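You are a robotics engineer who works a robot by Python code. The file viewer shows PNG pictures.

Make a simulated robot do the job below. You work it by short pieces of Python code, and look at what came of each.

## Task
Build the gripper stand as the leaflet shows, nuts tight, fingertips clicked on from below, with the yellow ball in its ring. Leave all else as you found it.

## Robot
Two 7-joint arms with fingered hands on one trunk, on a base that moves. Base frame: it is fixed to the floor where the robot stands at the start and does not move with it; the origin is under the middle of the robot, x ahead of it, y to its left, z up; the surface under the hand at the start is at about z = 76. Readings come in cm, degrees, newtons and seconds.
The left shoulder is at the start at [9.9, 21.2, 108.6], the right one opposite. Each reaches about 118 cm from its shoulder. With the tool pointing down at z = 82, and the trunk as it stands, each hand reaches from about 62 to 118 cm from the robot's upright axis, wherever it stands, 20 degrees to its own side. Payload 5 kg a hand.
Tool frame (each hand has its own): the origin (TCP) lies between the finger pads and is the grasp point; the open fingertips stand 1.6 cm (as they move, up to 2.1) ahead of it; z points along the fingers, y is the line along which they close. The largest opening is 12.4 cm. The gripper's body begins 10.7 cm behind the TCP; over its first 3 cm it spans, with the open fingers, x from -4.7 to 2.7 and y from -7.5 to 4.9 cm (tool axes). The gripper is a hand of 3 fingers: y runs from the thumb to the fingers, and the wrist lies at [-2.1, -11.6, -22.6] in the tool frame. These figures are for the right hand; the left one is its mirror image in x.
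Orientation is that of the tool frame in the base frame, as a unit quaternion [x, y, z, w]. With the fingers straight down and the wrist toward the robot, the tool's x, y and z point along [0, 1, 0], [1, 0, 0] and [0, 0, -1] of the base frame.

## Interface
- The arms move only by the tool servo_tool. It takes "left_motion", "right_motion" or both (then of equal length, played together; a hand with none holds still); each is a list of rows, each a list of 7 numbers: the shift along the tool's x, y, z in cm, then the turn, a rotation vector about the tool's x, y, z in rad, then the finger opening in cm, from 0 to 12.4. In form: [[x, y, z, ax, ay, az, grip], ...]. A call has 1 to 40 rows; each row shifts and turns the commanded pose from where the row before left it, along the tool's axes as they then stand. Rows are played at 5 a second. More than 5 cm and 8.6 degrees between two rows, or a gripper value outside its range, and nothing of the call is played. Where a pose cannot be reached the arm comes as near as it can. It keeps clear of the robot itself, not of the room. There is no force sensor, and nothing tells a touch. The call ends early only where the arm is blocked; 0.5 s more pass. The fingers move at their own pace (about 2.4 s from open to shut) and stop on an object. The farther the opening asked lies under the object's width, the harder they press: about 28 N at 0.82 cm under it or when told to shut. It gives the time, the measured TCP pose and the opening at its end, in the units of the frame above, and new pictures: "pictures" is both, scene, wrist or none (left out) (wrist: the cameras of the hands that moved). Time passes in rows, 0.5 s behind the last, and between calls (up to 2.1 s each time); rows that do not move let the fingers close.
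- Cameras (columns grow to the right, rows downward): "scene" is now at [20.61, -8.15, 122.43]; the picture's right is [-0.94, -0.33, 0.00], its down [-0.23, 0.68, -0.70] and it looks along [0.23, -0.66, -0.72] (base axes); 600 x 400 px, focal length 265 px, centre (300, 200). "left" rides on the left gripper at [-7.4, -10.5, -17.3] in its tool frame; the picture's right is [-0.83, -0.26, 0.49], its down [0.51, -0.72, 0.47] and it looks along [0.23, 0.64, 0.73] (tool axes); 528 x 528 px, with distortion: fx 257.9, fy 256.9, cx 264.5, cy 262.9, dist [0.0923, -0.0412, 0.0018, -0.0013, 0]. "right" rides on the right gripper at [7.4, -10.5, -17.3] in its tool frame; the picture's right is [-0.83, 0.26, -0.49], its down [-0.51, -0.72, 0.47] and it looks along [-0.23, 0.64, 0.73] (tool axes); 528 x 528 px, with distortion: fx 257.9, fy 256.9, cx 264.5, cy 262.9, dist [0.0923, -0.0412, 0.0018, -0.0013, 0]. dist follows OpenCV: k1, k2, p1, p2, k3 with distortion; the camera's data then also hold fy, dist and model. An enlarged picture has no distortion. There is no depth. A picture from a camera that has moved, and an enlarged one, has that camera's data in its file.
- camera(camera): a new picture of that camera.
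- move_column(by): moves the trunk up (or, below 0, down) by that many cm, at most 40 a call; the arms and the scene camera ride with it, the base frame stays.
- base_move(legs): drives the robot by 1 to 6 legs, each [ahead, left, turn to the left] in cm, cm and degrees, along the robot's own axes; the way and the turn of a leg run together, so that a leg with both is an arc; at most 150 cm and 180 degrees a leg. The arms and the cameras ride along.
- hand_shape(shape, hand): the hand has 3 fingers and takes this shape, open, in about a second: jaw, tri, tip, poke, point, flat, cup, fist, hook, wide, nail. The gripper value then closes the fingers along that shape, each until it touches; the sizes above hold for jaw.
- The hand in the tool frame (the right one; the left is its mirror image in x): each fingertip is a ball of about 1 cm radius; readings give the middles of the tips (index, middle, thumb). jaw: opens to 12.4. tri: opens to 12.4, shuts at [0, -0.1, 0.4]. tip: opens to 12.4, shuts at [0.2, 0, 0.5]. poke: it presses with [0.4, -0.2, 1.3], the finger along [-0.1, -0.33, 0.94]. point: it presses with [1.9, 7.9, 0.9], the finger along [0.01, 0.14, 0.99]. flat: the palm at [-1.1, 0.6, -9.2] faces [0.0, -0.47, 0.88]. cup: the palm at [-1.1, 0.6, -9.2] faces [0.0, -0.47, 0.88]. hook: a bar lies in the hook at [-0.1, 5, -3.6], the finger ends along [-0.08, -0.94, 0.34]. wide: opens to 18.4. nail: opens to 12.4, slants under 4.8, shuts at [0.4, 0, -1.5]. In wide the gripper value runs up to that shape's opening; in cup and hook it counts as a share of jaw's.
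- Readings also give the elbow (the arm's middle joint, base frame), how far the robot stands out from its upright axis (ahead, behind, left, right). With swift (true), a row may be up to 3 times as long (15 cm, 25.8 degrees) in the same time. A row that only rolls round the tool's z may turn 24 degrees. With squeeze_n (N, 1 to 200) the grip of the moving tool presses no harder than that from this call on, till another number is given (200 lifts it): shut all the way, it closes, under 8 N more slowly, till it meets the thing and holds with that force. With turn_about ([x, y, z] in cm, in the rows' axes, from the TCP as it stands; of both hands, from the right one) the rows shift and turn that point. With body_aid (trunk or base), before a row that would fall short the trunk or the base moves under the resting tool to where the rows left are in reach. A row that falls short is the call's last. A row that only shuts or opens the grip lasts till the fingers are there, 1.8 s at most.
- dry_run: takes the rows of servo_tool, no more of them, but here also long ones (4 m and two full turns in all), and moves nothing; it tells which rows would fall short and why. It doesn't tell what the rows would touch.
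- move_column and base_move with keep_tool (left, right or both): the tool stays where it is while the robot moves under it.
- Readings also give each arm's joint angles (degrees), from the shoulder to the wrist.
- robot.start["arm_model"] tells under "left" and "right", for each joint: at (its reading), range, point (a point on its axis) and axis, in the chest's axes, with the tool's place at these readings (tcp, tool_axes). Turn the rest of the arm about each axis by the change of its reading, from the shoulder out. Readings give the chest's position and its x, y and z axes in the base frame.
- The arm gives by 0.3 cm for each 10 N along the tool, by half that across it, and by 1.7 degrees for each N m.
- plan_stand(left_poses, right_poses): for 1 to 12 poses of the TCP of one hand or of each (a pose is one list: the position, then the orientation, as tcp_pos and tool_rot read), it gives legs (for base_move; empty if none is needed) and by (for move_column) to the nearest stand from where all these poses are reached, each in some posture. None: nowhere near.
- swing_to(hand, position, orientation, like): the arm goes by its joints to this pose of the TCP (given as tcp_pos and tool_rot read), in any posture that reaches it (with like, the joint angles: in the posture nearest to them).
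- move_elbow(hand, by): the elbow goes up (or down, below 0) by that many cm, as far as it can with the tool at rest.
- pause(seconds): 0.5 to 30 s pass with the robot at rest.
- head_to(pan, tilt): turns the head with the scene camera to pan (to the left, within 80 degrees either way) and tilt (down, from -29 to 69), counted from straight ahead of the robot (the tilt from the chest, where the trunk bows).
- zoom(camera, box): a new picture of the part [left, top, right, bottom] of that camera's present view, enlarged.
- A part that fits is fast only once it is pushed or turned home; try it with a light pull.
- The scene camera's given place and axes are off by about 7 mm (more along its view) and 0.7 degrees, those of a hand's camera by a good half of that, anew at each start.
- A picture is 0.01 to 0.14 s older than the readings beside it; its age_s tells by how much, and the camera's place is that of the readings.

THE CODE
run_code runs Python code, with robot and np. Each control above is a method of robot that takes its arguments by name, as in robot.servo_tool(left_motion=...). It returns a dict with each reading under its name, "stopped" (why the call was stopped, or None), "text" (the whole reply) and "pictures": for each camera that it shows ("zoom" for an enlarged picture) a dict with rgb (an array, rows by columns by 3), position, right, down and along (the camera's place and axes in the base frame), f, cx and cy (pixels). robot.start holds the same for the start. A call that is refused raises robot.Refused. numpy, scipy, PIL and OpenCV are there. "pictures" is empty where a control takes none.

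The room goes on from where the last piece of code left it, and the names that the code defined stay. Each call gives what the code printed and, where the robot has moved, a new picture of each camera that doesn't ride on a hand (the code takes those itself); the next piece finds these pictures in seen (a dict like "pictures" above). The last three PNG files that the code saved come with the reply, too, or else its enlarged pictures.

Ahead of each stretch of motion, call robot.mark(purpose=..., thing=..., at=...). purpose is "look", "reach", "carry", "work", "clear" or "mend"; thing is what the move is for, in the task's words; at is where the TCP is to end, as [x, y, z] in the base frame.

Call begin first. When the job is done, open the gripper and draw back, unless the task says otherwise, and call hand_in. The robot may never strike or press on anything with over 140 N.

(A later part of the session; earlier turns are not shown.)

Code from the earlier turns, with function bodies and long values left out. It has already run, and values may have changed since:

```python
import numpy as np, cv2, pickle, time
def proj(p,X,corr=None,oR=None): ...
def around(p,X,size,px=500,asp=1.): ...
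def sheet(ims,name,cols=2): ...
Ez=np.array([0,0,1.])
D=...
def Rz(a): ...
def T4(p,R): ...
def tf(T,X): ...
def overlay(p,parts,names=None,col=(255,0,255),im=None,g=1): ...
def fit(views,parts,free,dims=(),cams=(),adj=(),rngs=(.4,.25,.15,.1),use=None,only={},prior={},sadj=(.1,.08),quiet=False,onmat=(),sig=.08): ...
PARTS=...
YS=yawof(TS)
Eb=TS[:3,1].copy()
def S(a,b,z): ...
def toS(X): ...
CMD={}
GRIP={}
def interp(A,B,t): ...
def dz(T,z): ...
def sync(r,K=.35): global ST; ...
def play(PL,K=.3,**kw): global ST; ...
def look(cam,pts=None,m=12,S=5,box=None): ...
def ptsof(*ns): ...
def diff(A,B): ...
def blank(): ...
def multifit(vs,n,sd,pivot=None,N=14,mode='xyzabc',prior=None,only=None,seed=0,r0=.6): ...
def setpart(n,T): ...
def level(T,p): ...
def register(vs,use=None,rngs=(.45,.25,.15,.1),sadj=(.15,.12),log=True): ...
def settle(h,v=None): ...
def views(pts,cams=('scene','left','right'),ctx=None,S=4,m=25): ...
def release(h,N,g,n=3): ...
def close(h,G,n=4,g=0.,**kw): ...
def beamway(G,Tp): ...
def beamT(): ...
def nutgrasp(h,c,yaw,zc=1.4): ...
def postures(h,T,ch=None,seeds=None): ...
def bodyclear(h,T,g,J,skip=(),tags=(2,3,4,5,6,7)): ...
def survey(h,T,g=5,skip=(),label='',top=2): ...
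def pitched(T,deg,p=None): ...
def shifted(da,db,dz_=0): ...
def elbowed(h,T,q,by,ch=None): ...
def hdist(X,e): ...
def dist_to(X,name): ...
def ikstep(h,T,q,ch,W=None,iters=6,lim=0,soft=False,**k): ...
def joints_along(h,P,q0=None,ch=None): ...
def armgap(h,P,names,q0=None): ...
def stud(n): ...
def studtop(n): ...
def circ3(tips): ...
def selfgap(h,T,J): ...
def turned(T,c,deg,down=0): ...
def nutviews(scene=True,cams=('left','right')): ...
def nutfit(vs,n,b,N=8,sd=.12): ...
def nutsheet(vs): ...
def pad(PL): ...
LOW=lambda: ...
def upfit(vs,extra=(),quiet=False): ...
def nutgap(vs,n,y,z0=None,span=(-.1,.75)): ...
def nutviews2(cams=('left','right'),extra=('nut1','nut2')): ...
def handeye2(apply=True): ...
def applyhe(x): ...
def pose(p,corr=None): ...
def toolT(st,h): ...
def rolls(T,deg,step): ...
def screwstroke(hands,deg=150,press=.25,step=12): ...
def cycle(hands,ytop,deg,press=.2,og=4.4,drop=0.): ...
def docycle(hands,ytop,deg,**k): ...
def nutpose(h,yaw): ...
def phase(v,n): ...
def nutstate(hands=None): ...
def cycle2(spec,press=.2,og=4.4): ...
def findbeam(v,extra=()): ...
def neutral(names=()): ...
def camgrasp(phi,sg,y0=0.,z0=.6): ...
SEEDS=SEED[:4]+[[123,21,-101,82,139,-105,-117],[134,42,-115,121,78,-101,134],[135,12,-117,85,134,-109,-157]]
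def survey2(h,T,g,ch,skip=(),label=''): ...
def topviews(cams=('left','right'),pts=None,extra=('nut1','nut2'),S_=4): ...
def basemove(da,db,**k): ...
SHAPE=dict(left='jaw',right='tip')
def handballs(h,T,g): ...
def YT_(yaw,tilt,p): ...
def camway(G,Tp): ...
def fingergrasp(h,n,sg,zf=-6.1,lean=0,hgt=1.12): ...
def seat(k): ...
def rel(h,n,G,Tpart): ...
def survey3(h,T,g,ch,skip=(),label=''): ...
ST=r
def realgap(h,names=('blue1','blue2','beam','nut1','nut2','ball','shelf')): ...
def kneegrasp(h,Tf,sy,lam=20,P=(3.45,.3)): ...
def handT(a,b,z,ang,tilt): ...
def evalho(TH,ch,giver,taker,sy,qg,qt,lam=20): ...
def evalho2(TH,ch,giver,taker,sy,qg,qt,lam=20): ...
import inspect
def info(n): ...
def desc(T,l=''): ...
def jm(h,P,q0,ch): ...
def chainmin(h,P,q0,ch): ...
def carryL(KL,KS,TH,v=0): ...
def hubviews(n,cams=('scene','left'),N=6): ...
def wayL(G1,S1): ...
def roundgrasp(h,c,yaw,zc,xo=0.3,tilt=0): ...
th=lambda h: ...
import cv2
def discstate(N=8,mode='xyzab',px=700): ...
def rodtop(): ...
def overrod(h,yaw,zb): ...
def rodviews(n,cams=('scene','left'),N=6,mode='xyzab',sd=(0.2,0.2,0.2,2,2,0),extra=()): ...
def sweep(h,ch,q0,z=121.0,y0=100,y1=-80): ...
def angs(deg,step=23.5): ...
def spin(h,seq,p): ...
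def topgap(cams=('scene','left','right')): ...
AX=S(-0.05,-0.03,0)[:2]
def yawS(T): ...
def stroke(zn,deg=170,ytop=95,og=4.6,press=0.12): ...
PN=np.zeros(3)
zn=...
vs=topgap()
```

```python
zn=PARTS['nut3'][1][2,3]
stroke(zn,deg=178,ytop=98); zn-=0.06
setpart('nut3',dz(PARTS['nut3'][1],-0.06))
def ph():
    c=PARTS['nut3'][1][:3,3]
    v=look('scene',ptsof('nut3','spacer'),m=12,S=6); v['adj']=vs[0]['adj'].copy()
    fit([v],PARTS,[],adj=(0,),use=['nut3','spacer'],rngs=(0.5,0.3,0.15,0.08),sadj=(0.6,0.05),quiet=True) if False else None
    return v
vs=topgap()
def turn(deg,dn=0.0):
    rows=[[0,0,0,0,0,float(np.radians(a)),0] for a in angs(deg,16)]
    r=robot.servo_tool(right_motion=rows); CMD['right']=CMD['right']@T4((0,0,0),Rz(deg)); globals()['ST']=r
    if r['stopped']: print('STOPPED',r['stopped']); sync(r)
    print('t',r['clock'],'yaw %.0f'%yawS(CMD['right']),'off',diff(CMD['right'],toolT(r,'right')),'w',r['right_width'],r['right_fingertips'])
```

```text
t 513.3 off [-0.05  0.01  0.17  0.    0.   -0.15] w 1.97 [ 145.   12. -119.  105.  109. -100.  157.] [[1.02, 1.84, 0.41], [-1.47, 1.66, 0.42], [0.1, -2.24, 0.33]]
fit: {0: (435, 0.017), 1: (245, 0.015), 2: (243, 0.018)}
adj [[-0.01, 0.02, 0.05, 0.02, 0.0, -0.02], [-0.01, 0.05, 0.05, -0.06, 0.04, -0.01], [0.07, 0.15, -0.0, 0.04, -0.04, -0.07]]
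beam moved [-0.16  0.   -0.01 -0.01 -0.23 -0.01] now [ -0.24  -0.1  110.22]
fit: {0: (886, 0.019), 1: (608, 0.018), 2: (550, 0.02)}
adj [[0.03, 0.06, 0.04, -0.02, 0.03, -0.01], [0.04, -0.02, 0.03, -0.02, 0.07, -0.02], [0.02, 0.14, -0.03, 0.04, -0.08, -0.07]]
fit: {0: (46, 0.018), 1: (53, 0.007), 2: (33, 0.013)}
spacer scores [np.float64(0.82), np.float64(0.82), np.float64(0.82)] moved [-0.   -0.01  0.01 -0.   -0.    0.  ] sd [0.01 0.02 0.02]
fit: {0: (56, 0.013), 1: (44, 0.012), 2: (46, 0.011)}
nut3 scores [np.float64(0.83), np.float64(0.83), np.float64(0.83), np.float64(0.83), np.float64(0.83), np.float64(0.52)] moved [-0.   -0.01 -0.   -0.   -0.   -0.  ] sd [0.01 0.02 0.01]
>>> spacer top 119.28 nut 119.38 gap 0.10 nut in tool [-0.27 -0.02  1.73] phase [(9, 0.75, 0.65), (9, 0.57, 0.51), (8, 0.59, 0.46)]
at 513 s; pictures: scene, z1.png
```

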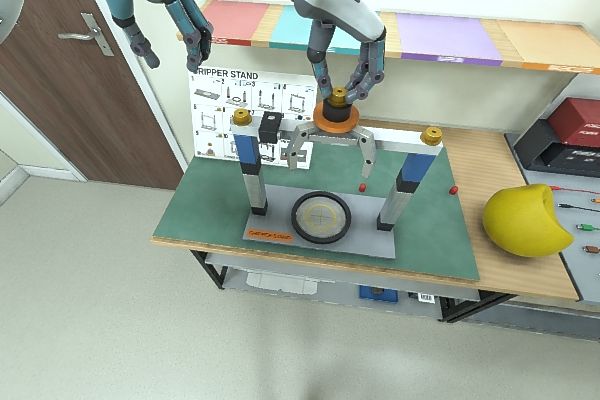

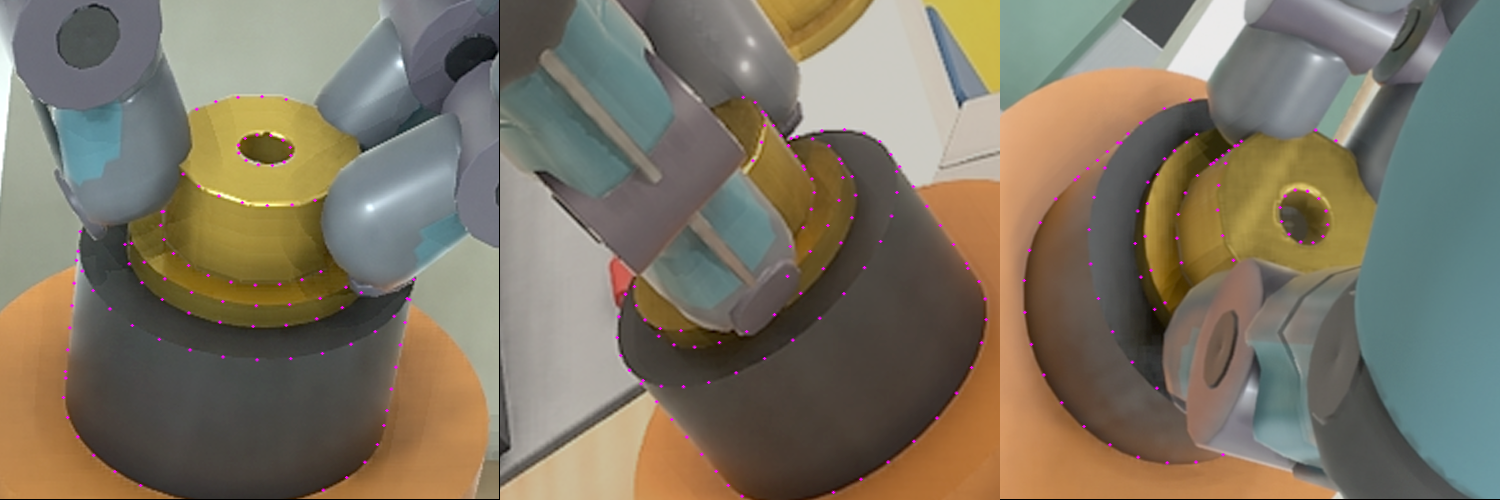

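```python
def dragged():
    t=np.array(ST['right_fingertips']); return (t[0,0]+t[1,0])/2-t[2,0]+0.36
zn=PARTS['nut3'][1][2,3]
stroke(zn,deg=88,ytop=98); print(round(dragged(),2))
while dragged()<0.45 and yawS(CMD['right'])>-60:
    turn(45); print(round(dragged(),2))
setpart('nut3',dz(PARTS['nut3'][1],-0.05))
vs=topgap()
```

```text
t 521.1 off [ 0.04  0.13  0.17  0.42 -0.41 -0.02] w 2.02 [ 137.   36. -109.  124.   72.  -68.   84.] [[0.77, 1.81, 0.54], [-1.59, 1.75, 0.41], [0.16, -1.99, 0.28]]
-0.21
t 522.7 yaw -35 off [-0.05  0.13  0.18 -0.06 -0.32 -0.07] w 1.96 [[0.77, 1.81, 0.54], [-1.59, 1.75, 0.41], [0.07, -2.18, 0.28]]
-0.12
t 523.8 yaw -80 off [ 0.05  0.02  0.15  0.1  -0.45 -0.15] w 1.96 [[0.81, 1.69, 0.45], [-1.59, 1.75, 0.41], [-0.14, -2.14, 0.26]]
0.11
fit: {0: (432, 0.017), 1: (249, 0.014), 2: (249, 0.019)}
adj [[-0.01, 0.03, 0.05, 0.01, 0.0, -0.03], [0.02, 0.06, -0.01, 0.01, 0.01, 0.01], [-0.06, 0.09, 0.14, -0.05, 0.05, 0.08]]
beam moved [-0.03 -0.   -0.01 -0.02 -0.09 -0.01] now [ -0.27  -0.1  110.22]
fit: {0: (884, 0.02), 1: (608, 0.019), 2: (545, 0.021)}
adj [[0.01, 0.06, 0.02, -0.03, 0.01, -0.02], [0.06, -0.07, -0.01, 0.09, 0.05, -0.01], [-0.1, 0.11, 0.11, -0.07, 0.01, 0.07]]
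fit: {0: (45, 0.02), 1: (54, 0.008), 2: (34, 0.013)}
spacer scores [np.float64(0.8), np.float64(0.8), np.float64(0.8)] moved [-0.    0.01  0.   -0.   -0.   -0.  ] sd [0.01 0.02 0.02]
fit: {0: (54, 0.013), 1: (45, 0.013), 2: (41, 0.011)}
nut3 scores [np.float64(0.83), np.float64(0.83), np.float64(0.83), np.float64(0.83), np.float64(0.82), np.float64(0.5)] moved [ 0.   -0.   -0.01 -0.   -0.   -0.  ] sd [0.01 0.02 0.02]
>>> spacer top 119.27 nut 119.31 gap 0.04 nut in tool [-0.31 -0.03  1.73] phase [(10, 0.77, 0.65), (11, 0.57, 0.52), (10, 0.55, 0.43)]
at 524 s; pictures: scene, z1.png
```

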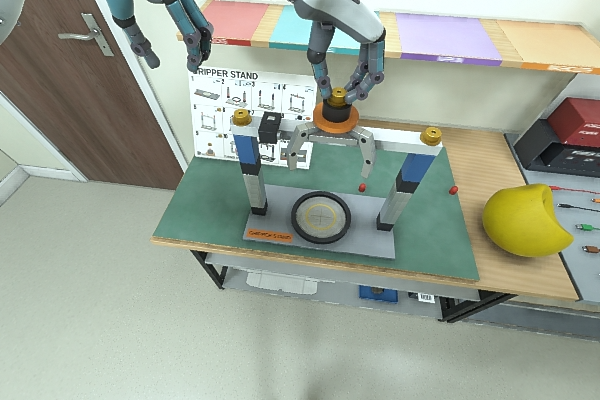

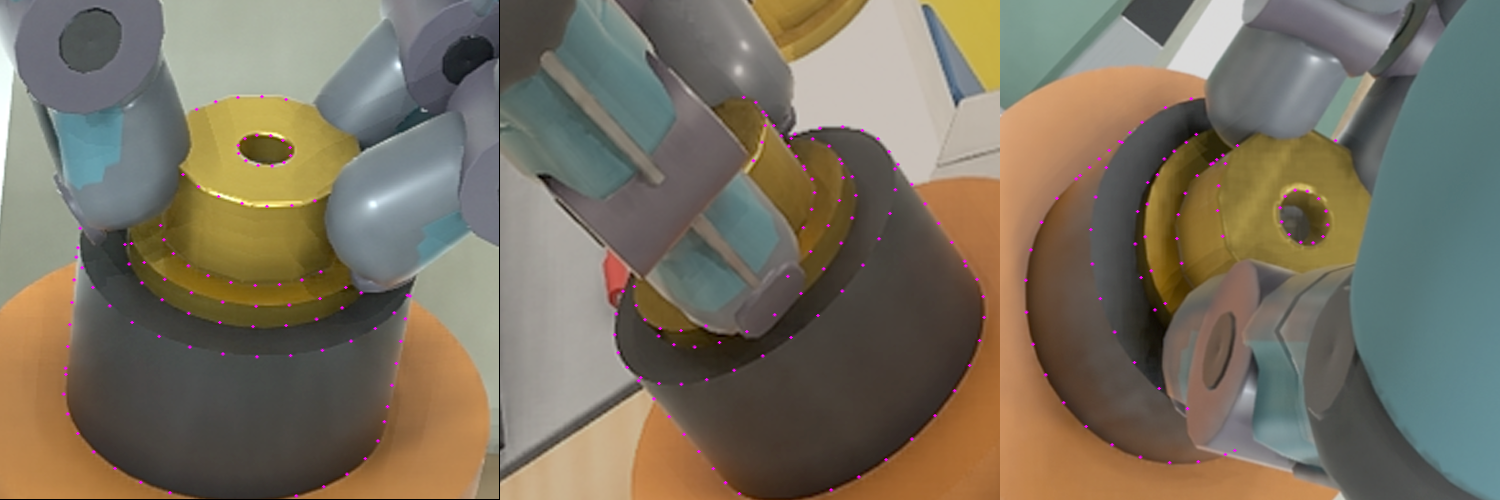

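```python
def quickphase():
    v=look('scene',ptsof('nut3','spacer'),m=14,S=6); v['adj']=vs[0]['adj'].copy()
    P0={n:PARTS[n][1].copy() for n in ('nut3','spacer')}
    fit([v],PARTS,[],adj=(0,),use=['nut3','spacer'],rngs=(0.5,0.3,0.15,0.08),sadj=(0.6,0.05),quiet=True)
    return phase(v,'nut3')
try: print(quickphase())
except Exception as e:
    print('qp',e)
    def quickphase():
        v=look('scene',ptsof('nut3','spacer'),m=14,S=6); v['adj']=vs[0]['adj'].copy()
        fit([v],PARTS,{},adj=(0,),use=['nut3','spacer'],rngs=(0.5,0.3,0.15,0.08),sadj=(0.6,0.05),quiet=True)
        return phase(v,'nut3')
    print(quickphase())
zn=PARTS['nut3'][1][2,3]
stroke(zn,deg=40,ytop=98); print(round(dragged(),2),quickphase())
while dragged()<0.4 and yawS(CMD['right'])>-50:
    turn(40 if dragged()<0.2 else 20); print(round(dragged(),2),quickphase())
vs=topgap()
```

```text
qp 'list' object has no attribute 'items'
(9, 0.76, 0.64)
t 530.5 off [-0.09  0.03  0.06 -0.02 -0.11  0.02] w 1.96 [ 137.   42. -113.  118.   99.  -43.   16.] [[0.83, 1.91, 0.5], [-1.59, 1.75, 0.41], [-0.14, -2.14, 0.26]]
0.12 (2, 0.67, 0.59)
t 531.8 yaw 18 off [-0.05 -0.04  0.09  0.09 -0.31  0.41] w 1.94 [[1.03, 1.83, 0.38], [-1.59, 1.75, 0.41], [-0.22, -2.2, 0.31]]
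0.3 (24, 0.53, 0.46)
t 532.9 yaw -2 off [-0.04  0.04  0.28  0.37 -0.45  0.27] w 1.9 [[0.99, 1.88, 0.5], [-1.6, 1.62, 0.41], [-0.17, -2.13, 0.34]]
0.22 (9, 0.54, 0.46)
t 533.9 yaw -22 off [-0.22  0.11  0.22  0.14 -0.33  0.69] w 1.83 [[1.02, 1.87, 0.49], [-1.51, 1.69, 0.4], [-0.31, -2.16, 0.28]]
0.42 (27, 0.6, 0.47)
fit: {0: (432, 0.016), 1: (251, 0.011), 2: (166, 0.012)}
adj [[0.02, 0.03, 0.03, 0.01, 0.01, -0.03], [0.03, 0.03, -0.02, 0.01, 0.01, 0.01], [0.0, 0.01, -0.02, -0.02, 0.0, 0.02]]
beam moved [ 0.11 -0.    0.01 -0.02  0.32 -0.08] now [ -0.17  -0.1  110.23]
fit: {0: (885, 0.019), 1: (599, 0.014), 2: (372, 0.017)}
adj [[0.02, 0.06, 0.01, -0.02, 0.01, -0.02], [0.05, -0.07, -0.03, 0.07, 0.01, -0.03], [0.02, 0.01, -0.06, -0.02, 0.02, -0.02]]
fit: {0: (35, 0.016), 1: (29, 0.01), 2: (19, 0.012)}
spacer scores [np.float64(0.81), np.float64(0.81), np.float64(0.81)] moved [ 0.01 -0.03 -0.04  0.    0.    0.  ] sd [0.02 0.02 0.03]
fit: {0: (44, 0.015), 1: (55, 0.015), 2: (48, 0.016)}
nut3 scores [np.float64(0.78), np.float64(0.78), np.float64(0.78), np.float64(0.78), np.float64(0.78), np.float64(0.45)] moved [-0.   -0.02 -0.05 -0.    0.    0.  ] sd [0.02 0.02 0.02]
>>> spacer top 119.24 nut 119.26 gap 0.02 nut in tool [-0.11 -0.13  1.7 ] phase [(26, 0.59, 0.46), (25, 0.52, 0.5), (23, 0.57, 0.46)]
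at 534 s; pictures: scene, z1.png
```

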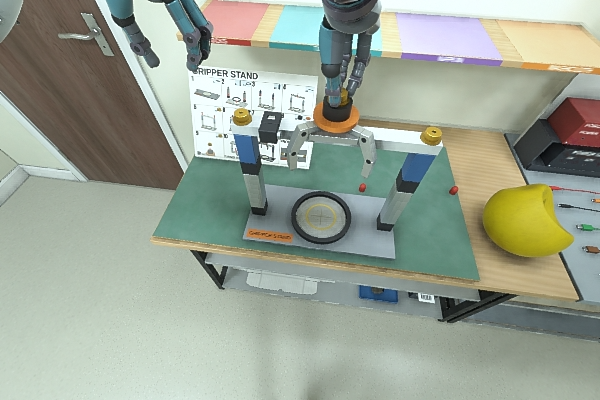

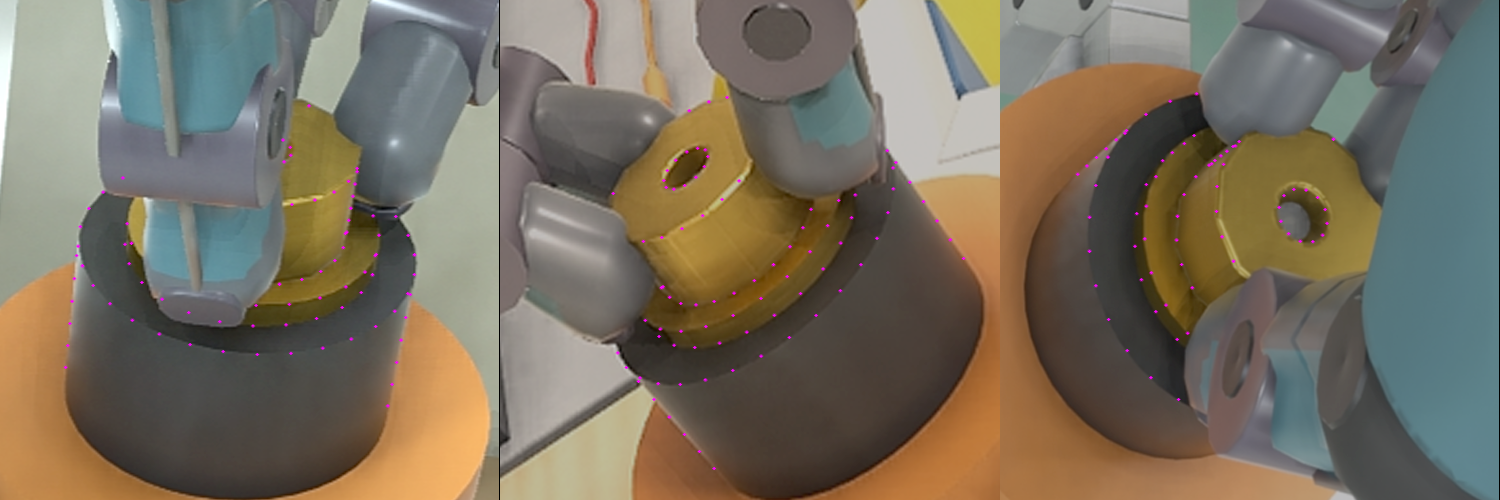

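```python
for k in range(3):
    turn(15); print(round(dragged(),2),quickphase())
    if dragged()>0.9 or ST['right_width']<1.5: break
vs=topgap()
```

```text
t 534.8 yaw -37 off [-0.13  0.16  0.23  0.13 -0.19  0.8 ] w 1.91 [[1.05, 1.67, 0.41], [-1.56, 1.6, 0.38], [0.51, -2.1, 0.26]]
-0.4 (10, 0.61, 0.5)
t 535.7 yaw -52 off [-0.04  0.24  0.07 -0.31 -0.41  0.09] w 1.91 [[0.87, 1.25, 0.32], [-1.65, 1.7, 0.33], [0.75, -2.0, 0.31]]
-0.78 (10, 0.64, 0.56)
t 536.5 yaw -67 off [ 0.09  0.09  0.18 -0.15  0.07  0.04] w 1.83 [[0.81, 0.94, 0.22], [-1.49, 1.78, 0.42], [0.62, -1.8, 0.22]]
-0.6 (1, 0.14, 0.12)
fit: {0: (435, 0.018), 1: (236, 0.012), 2: (221, 0.02)}
adj [[0.01, 0.01, 0.04, 0.02, 0.01, -0.03], [0.03, 0.04, -0.01, 0.01, -0.01, -0.0], [0.06, 0.05, 0.02, -0.03, -0.04, 0.09]]
beam moved [-0.52 -0.04  0.05 -0.03 -1.54  0.02] now [ -0.69  -0.14 110.27]
fit: {0: (895, 0.021), 1: (608, 0.017), 2: (410, 0.02)}
adj [[0.01, 0.04, 0.02, -0.01, 0.01, -0.02], [0.09, -0.09, -0.04, 0.07, 0.04, -0.04], [0.03, 0.07, -0.02, -0.05, -0.07, 0.1]]
fit: {0: (30, 0.021), 1: (34, 0.011), 2: (17, 0.011)}
spacer scores [np.float64(0.79), np.float64(0.79), np.float64(0.79)] moved [ 0.   -0.02 -0.02  0.   -0.    0.  ] sd [0.02 0.02 0.02]
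fit: {0: (71, 0.012), 1: (46, 0.02), 2: (8, 0.017)}
nut3 scores [np.float64(0.77), np.float64(0.77), np.float64(0.77), np.float64(0.77), np.float64(0.77), np.float64(0.51)] moved [ 0.01 -0.02 -0.01 -0.   -0.    0.  ] sd [0.02 0.02 0.02]
>>> spacer top 119.26 nut 119.30 gap 0.03 nut in tool [-0.88 -0.27  1.67] phase [(11, 0.64, 0.55), (11, 0.6, 0.51), (11, 0.57, 0.42)]
at 536 s; pictures: scene, z1.png
```

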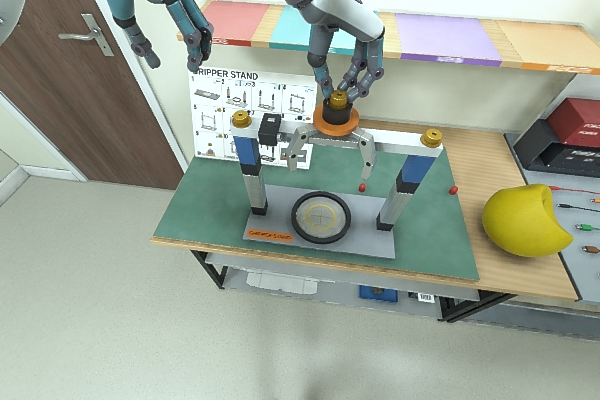

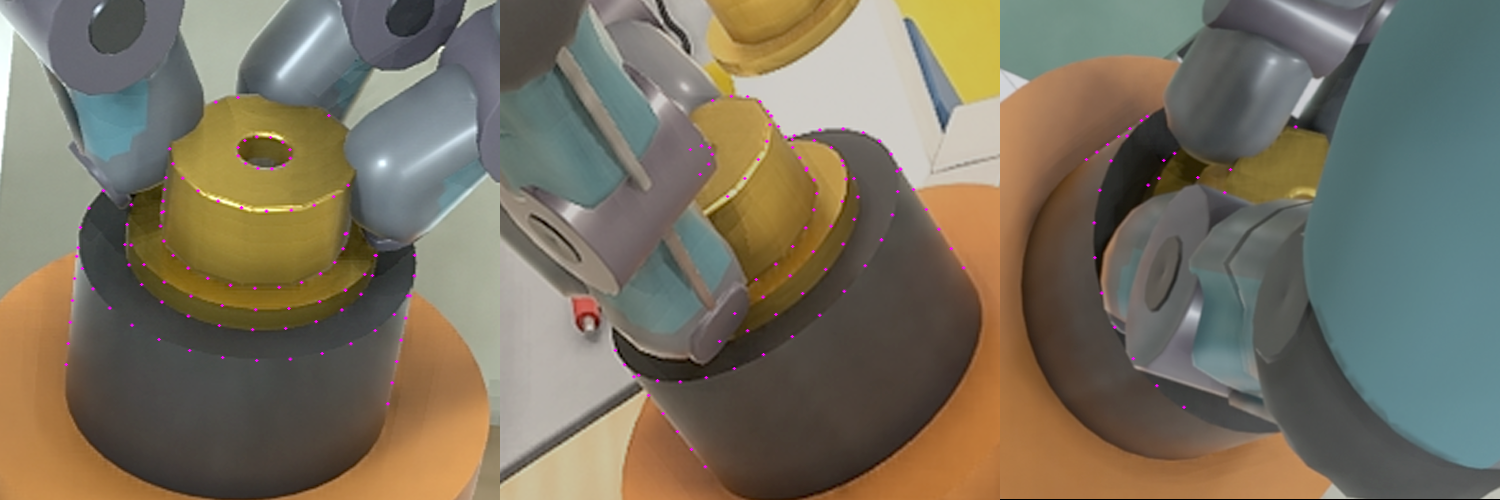

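```python
zn=119.28
stroke(zn,deg=22,ytop=-42,press=0.05); print(round(dragged(),2))
setpart('nut3',dz(PARTS['nut3'][1],0))
vs=topgap()
```

```text
t 541.8 off [-0.2   0.06  0.04 -0.1  -0.4   0.37] w 1.76 [ 147.   14. -120.  110.  102.  -93.  146.] [[0.99, 2.11, 0.54], [-1.5, 1.54, 0.34], [-0.51, -1.9, 0.37]]
0.62
fit: {0: (434, 0.016), 1: (244, 0.013), 2: (221, 0.023)}
adj [[0.01, 0.02, 0.03, 0.01, 0.0, -0.03], [0.04, 0.08, -0.04, 0.04, 0.0, 0.04], [-0.01, 0.1, 0.14, 0.0, -0.0, 0.02]]
beam moved [ 0.24  0.07 -0.04 -0.02 -0.76 -0.09] now [ -0.45  -0.07 110.24]
fit: {0: (788, 0.028), 1: (462, 0.02), 2: (301, 0.021)}
adj [[-0.23, 0.26, -0.34, -0.16, -0.26, -0.08], [-0.15, 0.02, -0.08, 0.05, -0.15, 0.05], [-0.03, 0.12, 0.11, -0.02, -0.02, 0.02]]
fit: {0: (40, 0.016), 1: (25, 0.049), 2: (19, 0.027)}
spacer scores [np.float64(0.24), np.float64(0.21), np.float64(0.2)] moved [ 0.07  0.03  0.41 -0.   -0.    0.  ] sd [0.03 0.02 0.03]
fit: {0: (14, 0.019), 1: (11, 0.015), 2: (13, 0.029)}
nut3 scores [np.float64(0.31), np.float64(0.27), np.float64(0.27), np.float64(0.27), np.float64(0.27), np.float64(0.26)] moved [-0.02  0.07 -0.32 -0.   -0.   -0.  ] sd [0.03 0.05 0.04]
>>> spacer top 119.64 nut 118.93 gap -0.70 nut in tool [-0.71 -0.4   2.08] phase [(16, 0.35, 0.31), (12, 0.36, 0.3), (26, 0.29, 0.24)]
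at 542 s; pictures: scene, z1.png
```

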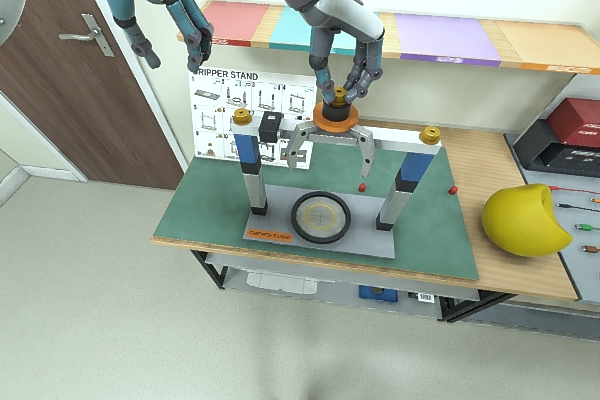

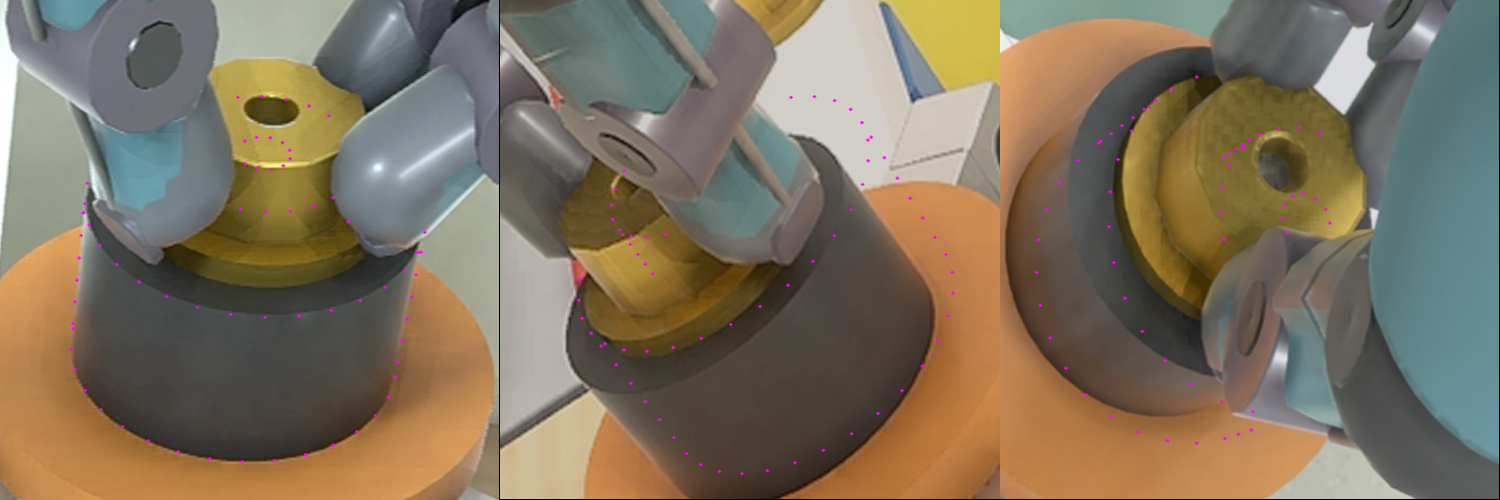

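```python
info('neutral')
neutral()
def stack():
    B=PARTS['beam'][1]
    for n,z in (('orange',115.5),('spacer',116.48),('nut3',119.28)):
        setpart(n,T4(tf(B,np.array([0,0,z-110.24])),B[:3,:3]))
    for n,k in (('fing1',0),('fing3',120),('fing2',240)): setpart(n,seat(k))
stack(); print(toS(PARTS['beam'][1][:3,3]))
vs=topgap()
```

```text
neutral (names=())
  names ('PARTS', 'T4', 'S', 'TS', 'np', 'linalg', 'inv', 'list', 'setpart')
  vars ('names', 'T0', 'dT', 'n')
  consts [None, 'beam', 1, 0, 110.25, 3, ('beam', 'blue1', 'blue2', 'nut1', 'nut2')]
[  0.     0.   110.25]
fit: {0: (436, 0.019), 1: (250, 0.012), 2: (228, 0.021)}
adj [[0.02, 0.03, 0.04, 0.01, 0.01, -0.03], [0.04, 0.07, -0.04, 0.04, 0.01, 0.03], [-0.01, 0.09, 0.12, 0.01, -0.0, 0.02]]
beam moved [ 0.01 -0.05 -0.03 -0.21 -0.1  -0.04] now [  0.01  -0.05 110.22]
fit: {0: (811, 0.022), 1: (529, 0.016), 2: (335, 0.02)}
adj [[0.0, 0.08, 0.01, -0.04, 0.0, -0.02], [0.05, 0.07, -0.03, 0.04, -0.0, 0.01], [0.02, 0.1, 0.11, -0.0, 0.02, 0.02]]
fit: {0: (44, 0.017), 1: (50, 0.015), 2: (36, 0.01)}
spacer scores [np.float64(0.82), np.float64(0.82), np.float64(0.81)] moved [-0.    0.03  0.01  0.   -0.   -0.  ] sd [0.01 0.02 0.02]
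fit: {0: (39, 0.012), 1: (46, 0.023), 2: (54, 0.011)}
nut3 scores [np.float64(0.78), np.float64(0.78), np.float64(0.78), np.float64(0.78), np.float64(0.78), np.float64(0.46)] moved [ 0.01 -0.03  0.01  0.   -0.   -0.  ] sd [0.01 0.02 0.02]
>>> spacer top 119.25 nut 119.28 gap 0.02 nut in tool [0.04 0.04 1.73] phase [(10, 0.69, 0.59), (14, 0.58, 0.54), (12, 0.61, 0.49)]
at 542 s; pictures: z1.png
```

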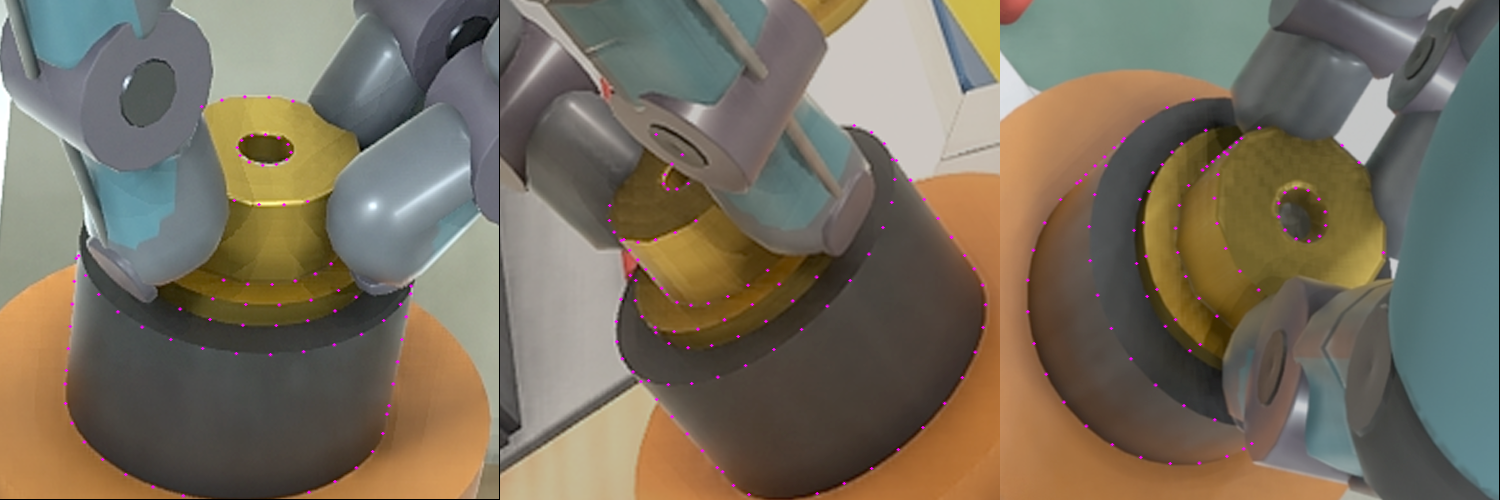

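```python
B=PARTS['beam'][1]
setpart('hub',level(PARTS['hub'][1],tf(B,np.array([0,0,D['bm_h']]))))
print(toS(PARTS['hub'][1][:3,3]),toS(PARTS['camera'][1][:3,3]))
cm=toS(PARTS['camera'][1][:3,3]); setpart('camera',level(PARTS['camera'][1],S(0,cm[1],cm[2])))
vs=views(ptsof('hub','camera','fing2','fing3'),ctx=ptsof('beam','ring'),S=4,m=20)
register(vs,use=list(LOW())+['beam','blue1','blue2'],log=False)
multifit(vs,'hub',(0.1,0.1,0.05,0.5,0.5,1),N=5); multifit(vs,'camera',(0.1,0.1,0.05,0.5,0.5,1),N=5)
stack()
for n,k in (('fing1',0),('fing3',120),('fing2',240)):
    multifit(vs,n,(0.05,0.05,0.05,1,1,1),N=5); print(n,'rel to seat',diff(seat(k),PARTS[n][1]))
print(toS(PARTS['hub'][1][:3,3]),toS(PARTS['camera'][1][:3,3]))
ims=[]
for n in ('tip1','tip2','tip3'):
    c=PARTS[n][1][:3,3]; print(n,toS(c))
    v=look('scene',np.array([c+3*Eb,c-3*Eb+4*Ez]),m=6,S=6); v['adj']=vs[0]['adj']
    ims.append(overlay(around(v,c+1.4*Ez,5,px=500),PARTS,[n]))
sheet(ims,'z1.png',cols=3)
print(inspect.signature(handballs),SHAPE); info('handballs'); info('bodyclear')
X,rb,tg=handballs('right',np.eye(4),2); print(np.c_[X,rb,tg][tg>=2].round(1))
```

```text
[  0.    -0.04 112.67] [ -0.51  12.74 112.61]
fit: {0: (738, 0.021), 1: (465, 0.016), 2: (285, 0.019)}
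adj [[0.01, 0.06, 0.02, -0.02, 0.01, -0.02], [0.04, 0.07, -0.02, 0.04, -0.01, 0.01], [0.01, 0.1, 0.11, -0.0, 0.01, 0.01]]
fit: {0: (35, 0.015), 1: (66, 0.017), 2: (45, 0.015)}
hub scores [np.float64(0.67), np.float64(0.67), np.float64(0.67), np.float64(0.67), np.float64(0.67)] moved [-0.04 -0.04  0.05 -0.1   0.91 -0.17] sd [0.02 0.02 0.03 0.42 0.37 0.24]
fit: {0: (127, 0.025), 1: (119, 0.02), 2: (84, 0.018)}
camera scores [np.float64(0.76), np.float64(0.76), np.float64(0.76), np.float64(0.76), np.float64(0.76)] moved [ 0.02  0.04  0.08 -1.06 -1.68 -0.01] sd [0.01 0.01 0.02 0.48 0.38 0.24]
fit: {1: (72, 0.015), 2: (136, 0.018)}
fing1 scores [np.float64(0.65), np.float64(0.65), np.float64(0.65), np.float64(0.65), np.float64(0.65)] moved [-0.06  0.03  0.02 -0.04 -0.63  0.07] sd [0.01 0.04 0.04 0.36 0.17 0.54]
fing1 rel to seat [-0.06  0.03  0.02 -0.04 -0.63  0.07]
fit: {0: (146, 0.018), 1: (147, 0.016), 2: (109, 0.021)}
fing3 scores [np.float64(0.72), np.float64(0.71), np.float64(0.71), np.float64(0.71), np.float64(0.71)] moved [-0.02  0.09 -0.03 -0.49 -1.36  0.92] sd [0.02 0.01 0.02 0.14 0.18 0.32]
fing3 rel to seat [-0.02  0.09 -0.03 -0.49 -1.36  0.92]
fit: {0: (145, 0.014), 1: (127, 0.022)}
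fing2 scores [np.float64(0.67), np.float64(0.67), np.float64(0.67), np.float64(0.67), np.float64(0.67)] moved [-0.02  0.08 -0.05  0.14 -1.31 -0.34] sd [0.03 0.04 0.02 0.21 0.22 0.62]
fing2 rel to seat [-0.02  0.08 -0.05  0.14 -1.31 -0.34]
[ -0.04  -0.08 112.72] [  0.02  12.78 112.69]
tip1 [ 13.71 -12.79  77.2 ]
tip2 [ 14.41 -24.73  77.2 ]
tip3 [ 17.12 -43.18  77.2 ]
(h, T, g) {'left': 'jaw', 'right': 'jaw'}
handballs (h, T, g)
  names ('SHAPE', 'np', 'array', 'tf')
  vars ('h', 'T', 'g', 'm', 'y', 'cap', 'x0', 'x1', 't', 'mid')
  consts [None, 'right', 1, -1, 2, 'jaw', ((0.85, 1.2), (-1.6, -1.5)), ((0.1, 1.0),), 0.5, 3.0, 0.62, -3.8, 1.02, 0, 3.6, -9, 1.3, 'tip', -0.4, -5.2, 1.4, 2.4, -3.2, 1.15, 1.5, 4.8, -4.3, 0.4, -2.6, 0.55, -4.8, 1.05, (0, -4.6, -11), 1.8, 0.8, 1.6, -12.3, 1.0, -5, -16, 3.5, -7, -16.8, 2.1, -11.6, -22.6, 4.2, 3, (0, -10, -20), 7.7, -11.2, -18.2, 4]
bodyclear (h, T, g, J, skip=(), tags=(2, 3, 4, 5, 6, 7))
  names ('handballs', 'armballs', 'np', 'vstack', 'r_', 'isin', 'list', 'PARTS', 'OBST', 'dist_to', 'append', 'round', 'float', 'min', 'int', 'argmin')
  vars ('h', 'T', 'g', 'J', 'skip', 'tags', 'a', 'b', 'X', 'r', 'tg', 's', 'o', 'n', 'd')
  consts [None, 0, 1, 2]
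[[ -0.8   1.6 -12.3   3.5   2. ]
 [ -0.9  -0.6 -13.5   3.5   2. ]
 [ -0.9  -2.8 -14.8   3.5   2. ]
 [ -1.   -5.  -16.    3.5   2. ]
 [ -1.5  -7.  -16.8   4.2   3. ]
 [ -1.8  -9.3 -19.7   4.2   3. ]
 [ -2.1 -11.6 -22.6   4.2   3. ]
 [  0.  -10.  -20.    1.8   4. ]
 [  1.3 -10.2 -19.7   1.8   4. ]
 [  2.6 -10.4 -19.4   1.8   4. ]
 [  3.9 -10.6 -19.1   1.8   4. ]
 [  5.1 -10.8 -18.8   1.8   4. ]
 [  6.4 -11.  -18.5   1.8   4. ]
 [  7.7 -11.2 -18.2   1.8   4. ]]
at 542 s; pictures: z1.png
```

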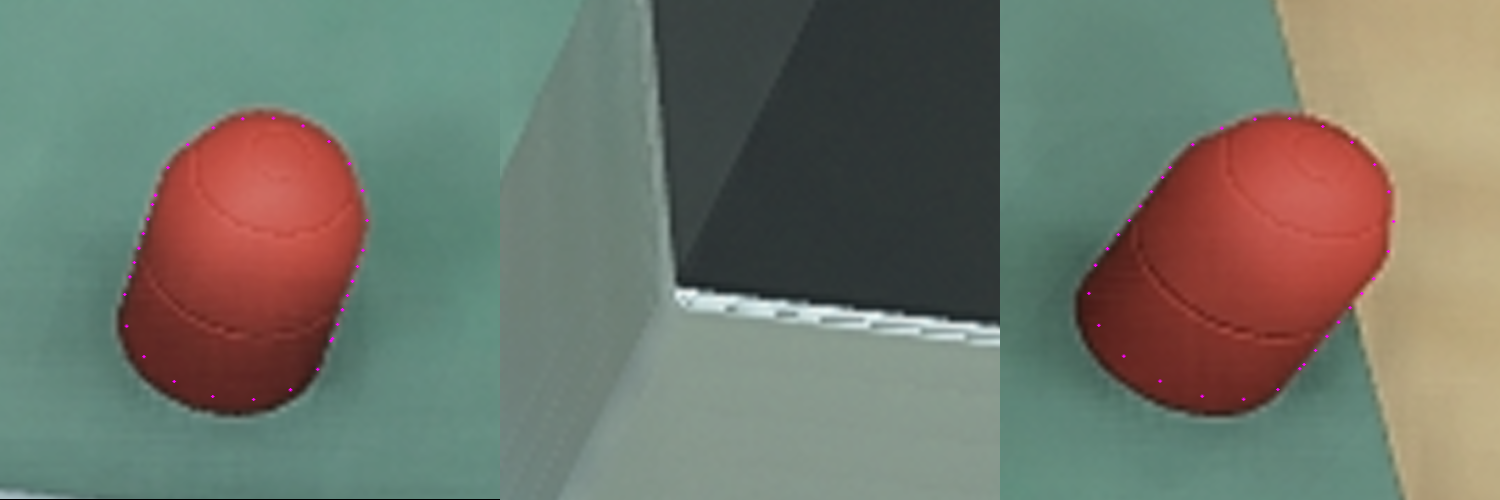

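```python
ims=[]
prof=[(0,1.05),(1.25,1.05),(2.0,0.98),(2.55,0.8),(2.95,0.3)]
for n in ('tip1','tip3'):
    c=PARTS[n][1][:3,3]
    v=look('scene',np.array([c+3*Eb,c-3*Eb+4*Ez]),m=6,S=6); v['adj']=vs[0]['adj']
    im=around(v,c+1.4*Ez,4.5,px=700); o=np.ascontiguousarray(im['rgb'])
    for z,r_ in prof:
        t=np.radians(np.arange(0,360,12)); U=proj(im,c+np.c_[r_*np.cos(t),r_*np.sin(t),np.full(len(t),z)])
        for u in U: cv2.circle(o,(int(round(u[0])),int(round(u[1]))),2,(0,255,255),-1)
    ims.append(o)
sheet(ims,'z1.png',cols=2)
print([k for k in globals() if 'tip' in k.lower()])
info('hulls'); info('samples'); print(PARTS['tip1'][0])
```

```text
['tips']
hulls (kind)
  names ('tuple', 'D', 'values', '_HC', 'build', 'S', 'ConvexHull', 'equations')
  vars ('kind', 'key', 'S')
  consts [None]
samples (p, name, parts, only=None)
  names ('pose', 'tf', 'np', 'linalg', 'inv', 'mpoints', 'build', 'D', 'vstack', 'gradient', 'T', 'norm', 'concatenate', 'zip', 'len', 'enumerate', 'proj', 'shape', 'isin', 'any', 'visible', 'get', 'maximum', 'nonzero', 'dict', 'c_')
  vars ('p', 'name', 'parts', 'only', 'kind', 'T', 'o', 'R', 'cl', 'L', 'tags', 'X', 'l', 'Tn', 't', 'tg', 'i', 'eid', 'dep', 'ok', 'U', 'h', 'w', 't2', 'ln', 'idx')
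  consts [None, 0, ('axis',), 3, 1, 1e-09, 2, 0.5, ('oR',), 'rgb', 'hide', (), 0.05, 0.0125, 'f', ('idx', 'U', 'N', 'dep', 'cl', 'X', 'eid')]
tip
at 542 s; pictures: z1.png
```

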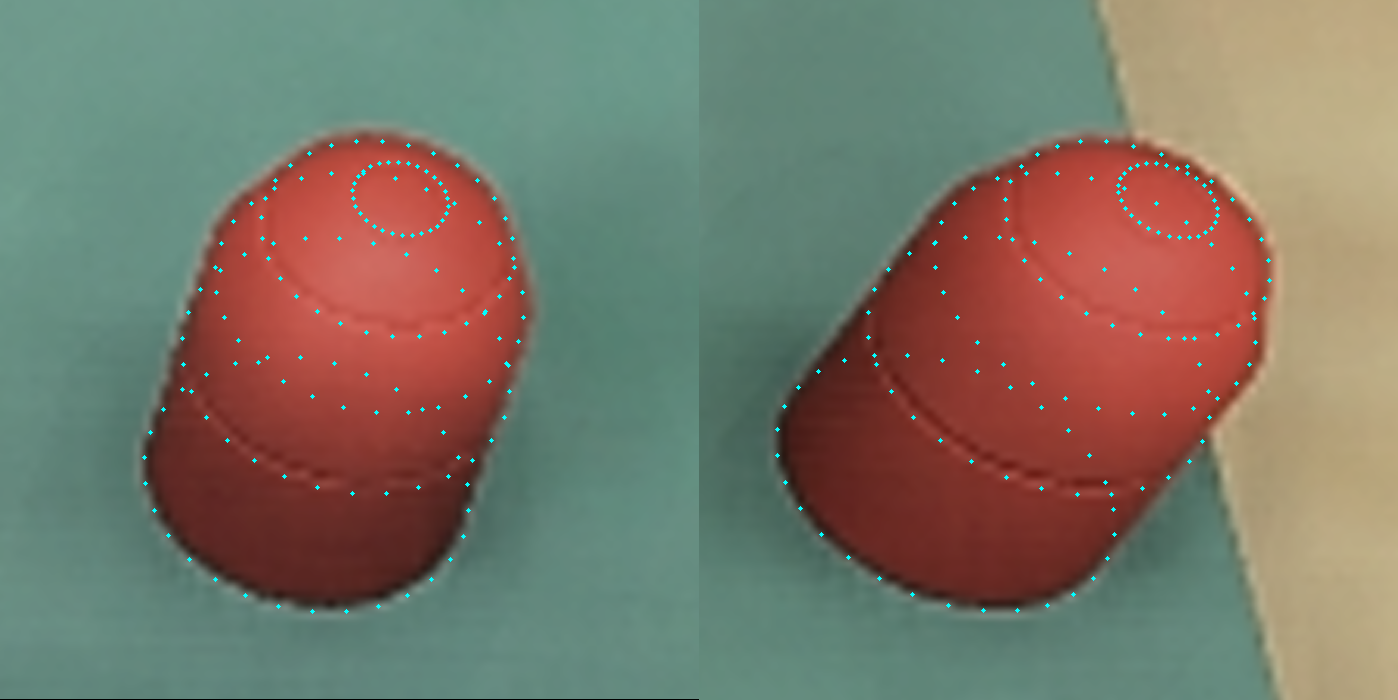

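```python
def PT(p,psi,el,up):
    """tool z along azimuth psi, elevation el; tool x upward (up=1) or downward"""
    z=np.array([np.cos(np.radians(el))*np.cos(np.radians(psi)),np.cos(np.radians(el))*np.sin(np.radians(psi)),np.sin(np.radians(el))])
    x=Ez-z*z[2]; x=up*x/np.linalg.norm(x); y=np.cross(z,x)
    R=Rz(YS)@np.stack([x,y,z],1)
    return T4(p-R@np.array([0.15,0,0.45]),R)
def pin(n): return tf(PARTS[n][1],np.array([D['pin_x'],0,-D['f_end']]))
PINS={n:pin(n) for n in ('fing1','fing2','fing3')}
for n in PINS: print(n,toS(PINS[n]).round(2))
SHAPE['right']='tip'
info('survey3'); print(SEEDS)
for up in (-1,1):
    print('==== pick', up)
    for n in ('tip1','tip2','tip3'):
        for psi in (-30,0,30,60):
            survey3('right',PT(PARTS[n][1][:3,3]+1.3*Ez,psi,-35,up),2.0,None,label='%s %d'%(n,psi),skip=(n,))
    print('==== place', -up)
    for n in ('fing1','fing3','fing2'):
        for psi in (-30,0,30,60):
            survey3('right',PT(PINS[n]-2.6*Ez,psi,35,-up),2.0,None,label='%s %d'%(n,psi))
SHAPE['right']='jaw'
blank()
```

```text
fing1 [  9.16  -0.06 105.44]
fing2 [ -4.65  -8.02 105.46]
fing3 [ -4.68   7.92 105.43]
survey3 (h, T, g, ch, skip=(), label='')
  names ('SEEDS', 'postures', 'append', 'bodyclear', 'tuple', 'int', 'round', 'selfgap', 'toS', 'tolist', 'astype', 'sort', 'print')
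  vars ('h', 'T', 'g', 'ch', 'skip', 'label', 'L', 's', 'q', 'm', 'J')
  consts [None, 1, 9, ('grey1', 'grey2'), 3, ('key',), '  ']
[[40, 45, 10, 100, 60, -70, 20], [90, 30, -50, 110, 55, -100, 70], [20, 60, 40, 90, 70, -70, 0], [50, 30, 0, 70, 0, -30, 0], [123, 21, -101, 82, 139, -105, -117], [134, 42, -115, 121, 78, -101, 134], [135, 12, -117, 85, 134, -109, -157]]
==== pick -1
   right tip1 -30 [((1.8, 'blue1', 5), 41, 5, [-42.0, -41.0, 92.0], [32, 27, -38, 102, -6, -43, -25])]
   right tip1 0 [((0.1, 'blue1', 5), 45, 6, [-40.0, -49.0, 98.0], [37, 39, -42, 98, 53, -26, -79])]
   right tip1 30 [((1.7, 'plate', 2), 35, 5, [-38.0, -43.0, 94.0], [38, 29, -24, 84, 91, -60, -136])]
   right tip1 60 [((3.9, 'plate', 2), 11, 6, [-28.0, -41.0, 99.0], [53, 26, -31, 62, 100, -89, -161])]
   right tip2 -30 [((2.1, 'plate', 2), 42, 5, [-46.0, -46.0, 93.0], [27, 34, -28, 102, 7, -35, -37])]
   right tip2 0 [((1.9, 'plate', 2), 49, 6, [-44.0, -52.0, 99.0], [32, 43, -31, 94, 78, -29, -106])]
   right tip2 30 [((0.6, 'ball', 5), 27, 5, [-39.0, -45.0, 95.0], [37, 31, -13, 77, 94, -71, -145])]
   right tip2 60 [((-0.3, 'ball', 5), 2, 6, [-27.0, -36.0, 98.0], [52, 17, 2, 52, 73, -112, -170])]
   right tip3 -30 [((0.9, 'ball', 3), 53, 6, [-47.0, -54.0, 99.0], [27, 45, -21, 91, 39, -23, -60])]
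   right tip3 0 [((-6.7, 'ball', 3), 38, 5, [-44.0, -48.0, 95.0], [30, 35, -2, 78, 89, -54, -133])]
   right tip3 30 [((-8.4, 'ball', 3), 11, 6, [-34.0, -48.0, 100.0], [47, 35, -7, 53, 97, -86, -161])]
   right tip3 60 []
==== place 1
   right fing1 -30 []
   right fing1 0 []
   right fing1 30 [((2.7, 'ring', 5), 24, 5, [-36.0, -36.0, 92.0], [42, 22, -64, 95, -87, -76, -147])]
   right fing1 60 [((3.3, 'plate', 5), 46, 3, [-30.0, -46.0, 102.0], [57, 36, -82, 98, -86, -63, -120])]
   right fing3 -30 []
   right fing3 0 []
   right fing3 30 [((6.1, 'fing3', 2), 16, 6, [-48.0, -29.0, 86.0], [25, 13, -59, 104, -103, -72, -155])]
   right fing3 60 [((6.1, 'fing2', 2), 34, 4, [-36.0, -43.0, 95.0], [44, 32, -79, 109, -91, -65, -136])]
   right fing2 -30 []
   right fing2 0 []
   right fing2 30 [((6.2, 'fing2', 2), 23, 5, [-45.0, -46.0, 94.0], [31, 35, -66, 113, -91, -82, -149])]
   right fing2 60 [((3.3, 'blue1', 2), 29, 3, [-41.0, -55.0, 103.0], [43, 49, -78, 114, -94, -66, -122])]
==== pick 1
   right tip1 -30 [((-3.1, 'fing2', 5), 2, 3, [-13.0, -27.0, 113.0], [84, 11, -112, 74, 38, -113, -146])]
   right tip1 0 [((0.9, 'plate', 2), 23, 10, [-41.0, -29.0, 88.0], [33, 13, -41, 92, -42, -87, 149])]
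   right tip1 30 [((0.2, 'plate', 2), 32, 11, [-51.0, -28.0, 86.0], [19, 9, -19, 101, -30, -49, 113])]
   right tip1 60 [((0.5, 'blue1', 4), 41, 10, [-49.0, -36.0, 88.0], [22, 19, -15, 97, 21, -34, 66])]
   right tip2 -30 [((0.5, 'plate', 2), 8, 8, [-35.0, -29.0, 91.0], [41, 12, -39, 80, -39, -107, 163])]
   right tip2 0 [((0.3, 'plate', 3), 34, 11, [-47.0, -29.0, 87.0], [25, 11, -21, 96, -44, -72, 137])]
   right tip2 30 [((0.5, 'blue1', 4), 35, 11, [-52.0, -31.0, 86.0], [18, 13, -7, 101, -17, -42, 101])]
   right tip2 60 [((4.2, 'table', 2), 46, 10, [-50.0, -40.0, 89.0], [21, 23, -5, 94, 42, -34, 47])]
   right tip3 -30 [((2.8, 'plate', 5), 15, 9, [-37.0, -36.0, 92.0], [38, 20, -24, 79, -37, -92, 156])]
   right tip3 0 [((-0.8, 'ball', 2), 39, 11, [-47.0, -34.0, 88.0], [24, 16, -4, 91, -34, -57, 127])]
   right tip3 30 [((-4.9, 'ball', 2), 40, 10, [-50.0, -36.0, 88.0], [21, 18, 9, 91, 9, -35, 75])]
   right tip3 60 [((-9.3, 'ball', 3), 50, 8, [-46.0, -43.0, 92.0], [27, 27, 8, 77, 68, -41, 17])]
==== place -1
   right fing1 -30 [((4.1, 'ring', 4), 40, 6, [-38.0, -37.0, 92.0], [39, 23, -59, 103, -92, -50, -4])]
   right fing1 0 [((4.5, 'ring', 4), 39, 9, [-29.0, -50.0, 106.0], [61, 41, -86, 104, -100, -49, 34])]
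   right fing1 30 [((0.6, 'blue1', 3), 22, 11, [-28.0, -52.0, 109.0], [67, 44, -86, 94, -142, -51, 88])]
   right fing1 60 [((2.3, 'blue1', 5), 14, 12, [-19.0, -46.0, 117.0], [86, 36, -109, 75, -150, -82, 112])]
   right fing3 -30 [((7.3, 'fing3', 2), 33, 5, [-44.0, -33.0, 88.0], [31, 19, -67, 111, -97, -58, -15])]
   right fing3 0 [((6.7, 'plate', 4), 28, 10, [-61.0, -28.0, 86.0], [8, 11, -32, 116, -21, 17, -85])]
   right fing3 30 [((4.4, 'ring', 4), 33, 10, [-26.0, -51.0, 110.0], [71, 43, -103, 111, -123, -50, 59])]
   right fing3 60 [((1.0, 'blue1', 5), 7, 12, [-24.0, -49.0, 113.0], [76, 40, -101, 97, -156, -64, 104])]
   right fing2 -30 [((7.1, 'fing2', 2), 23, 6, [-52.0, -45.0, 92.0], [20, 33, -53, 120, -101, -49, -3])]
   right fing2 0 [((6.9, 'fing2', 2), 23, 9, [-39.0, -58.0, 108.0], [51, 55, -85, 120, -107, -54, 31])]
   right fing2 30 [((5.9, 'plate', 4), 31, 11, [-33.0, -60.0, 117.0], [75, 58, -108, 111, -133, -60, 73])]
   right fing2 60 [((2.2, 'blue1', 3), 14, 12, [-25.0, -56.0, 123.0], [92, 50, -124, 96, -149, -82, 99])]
at 542 s; pictures: none, as the robot has not moved
```

```python
v=look('left',box=[0,0,528,528],S=2)
o=np.ascontiguousarray(v['rgb'])
for n in PINS:
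    for z in (0,-1.1,-3):
        u=proj(v,np.array([PINS[n]+z*Ez]))[0]; cv2.circle(o,(int(u[0]),int(u[1])),3,(255,0,255),-1)
sheet([o],'z1.png',cols=1)
print(ST['trunk travel left (down, up)'],ST['chest position'],ST['chest axes'],toS(pose(look('scene',box=[0,0,600,400],S=1))[0]))
```

```text
[-51.4, 4.9] [-12.58, 27.57, 133.6] [[0.9258, -0.2372, -0.2944], [0.2481, 0.9687, -0.0003], [0.2853, -0.0728, 0.9557]] [-43.92   1.19 148.08]
at 542 s; pictures: z1.png
```

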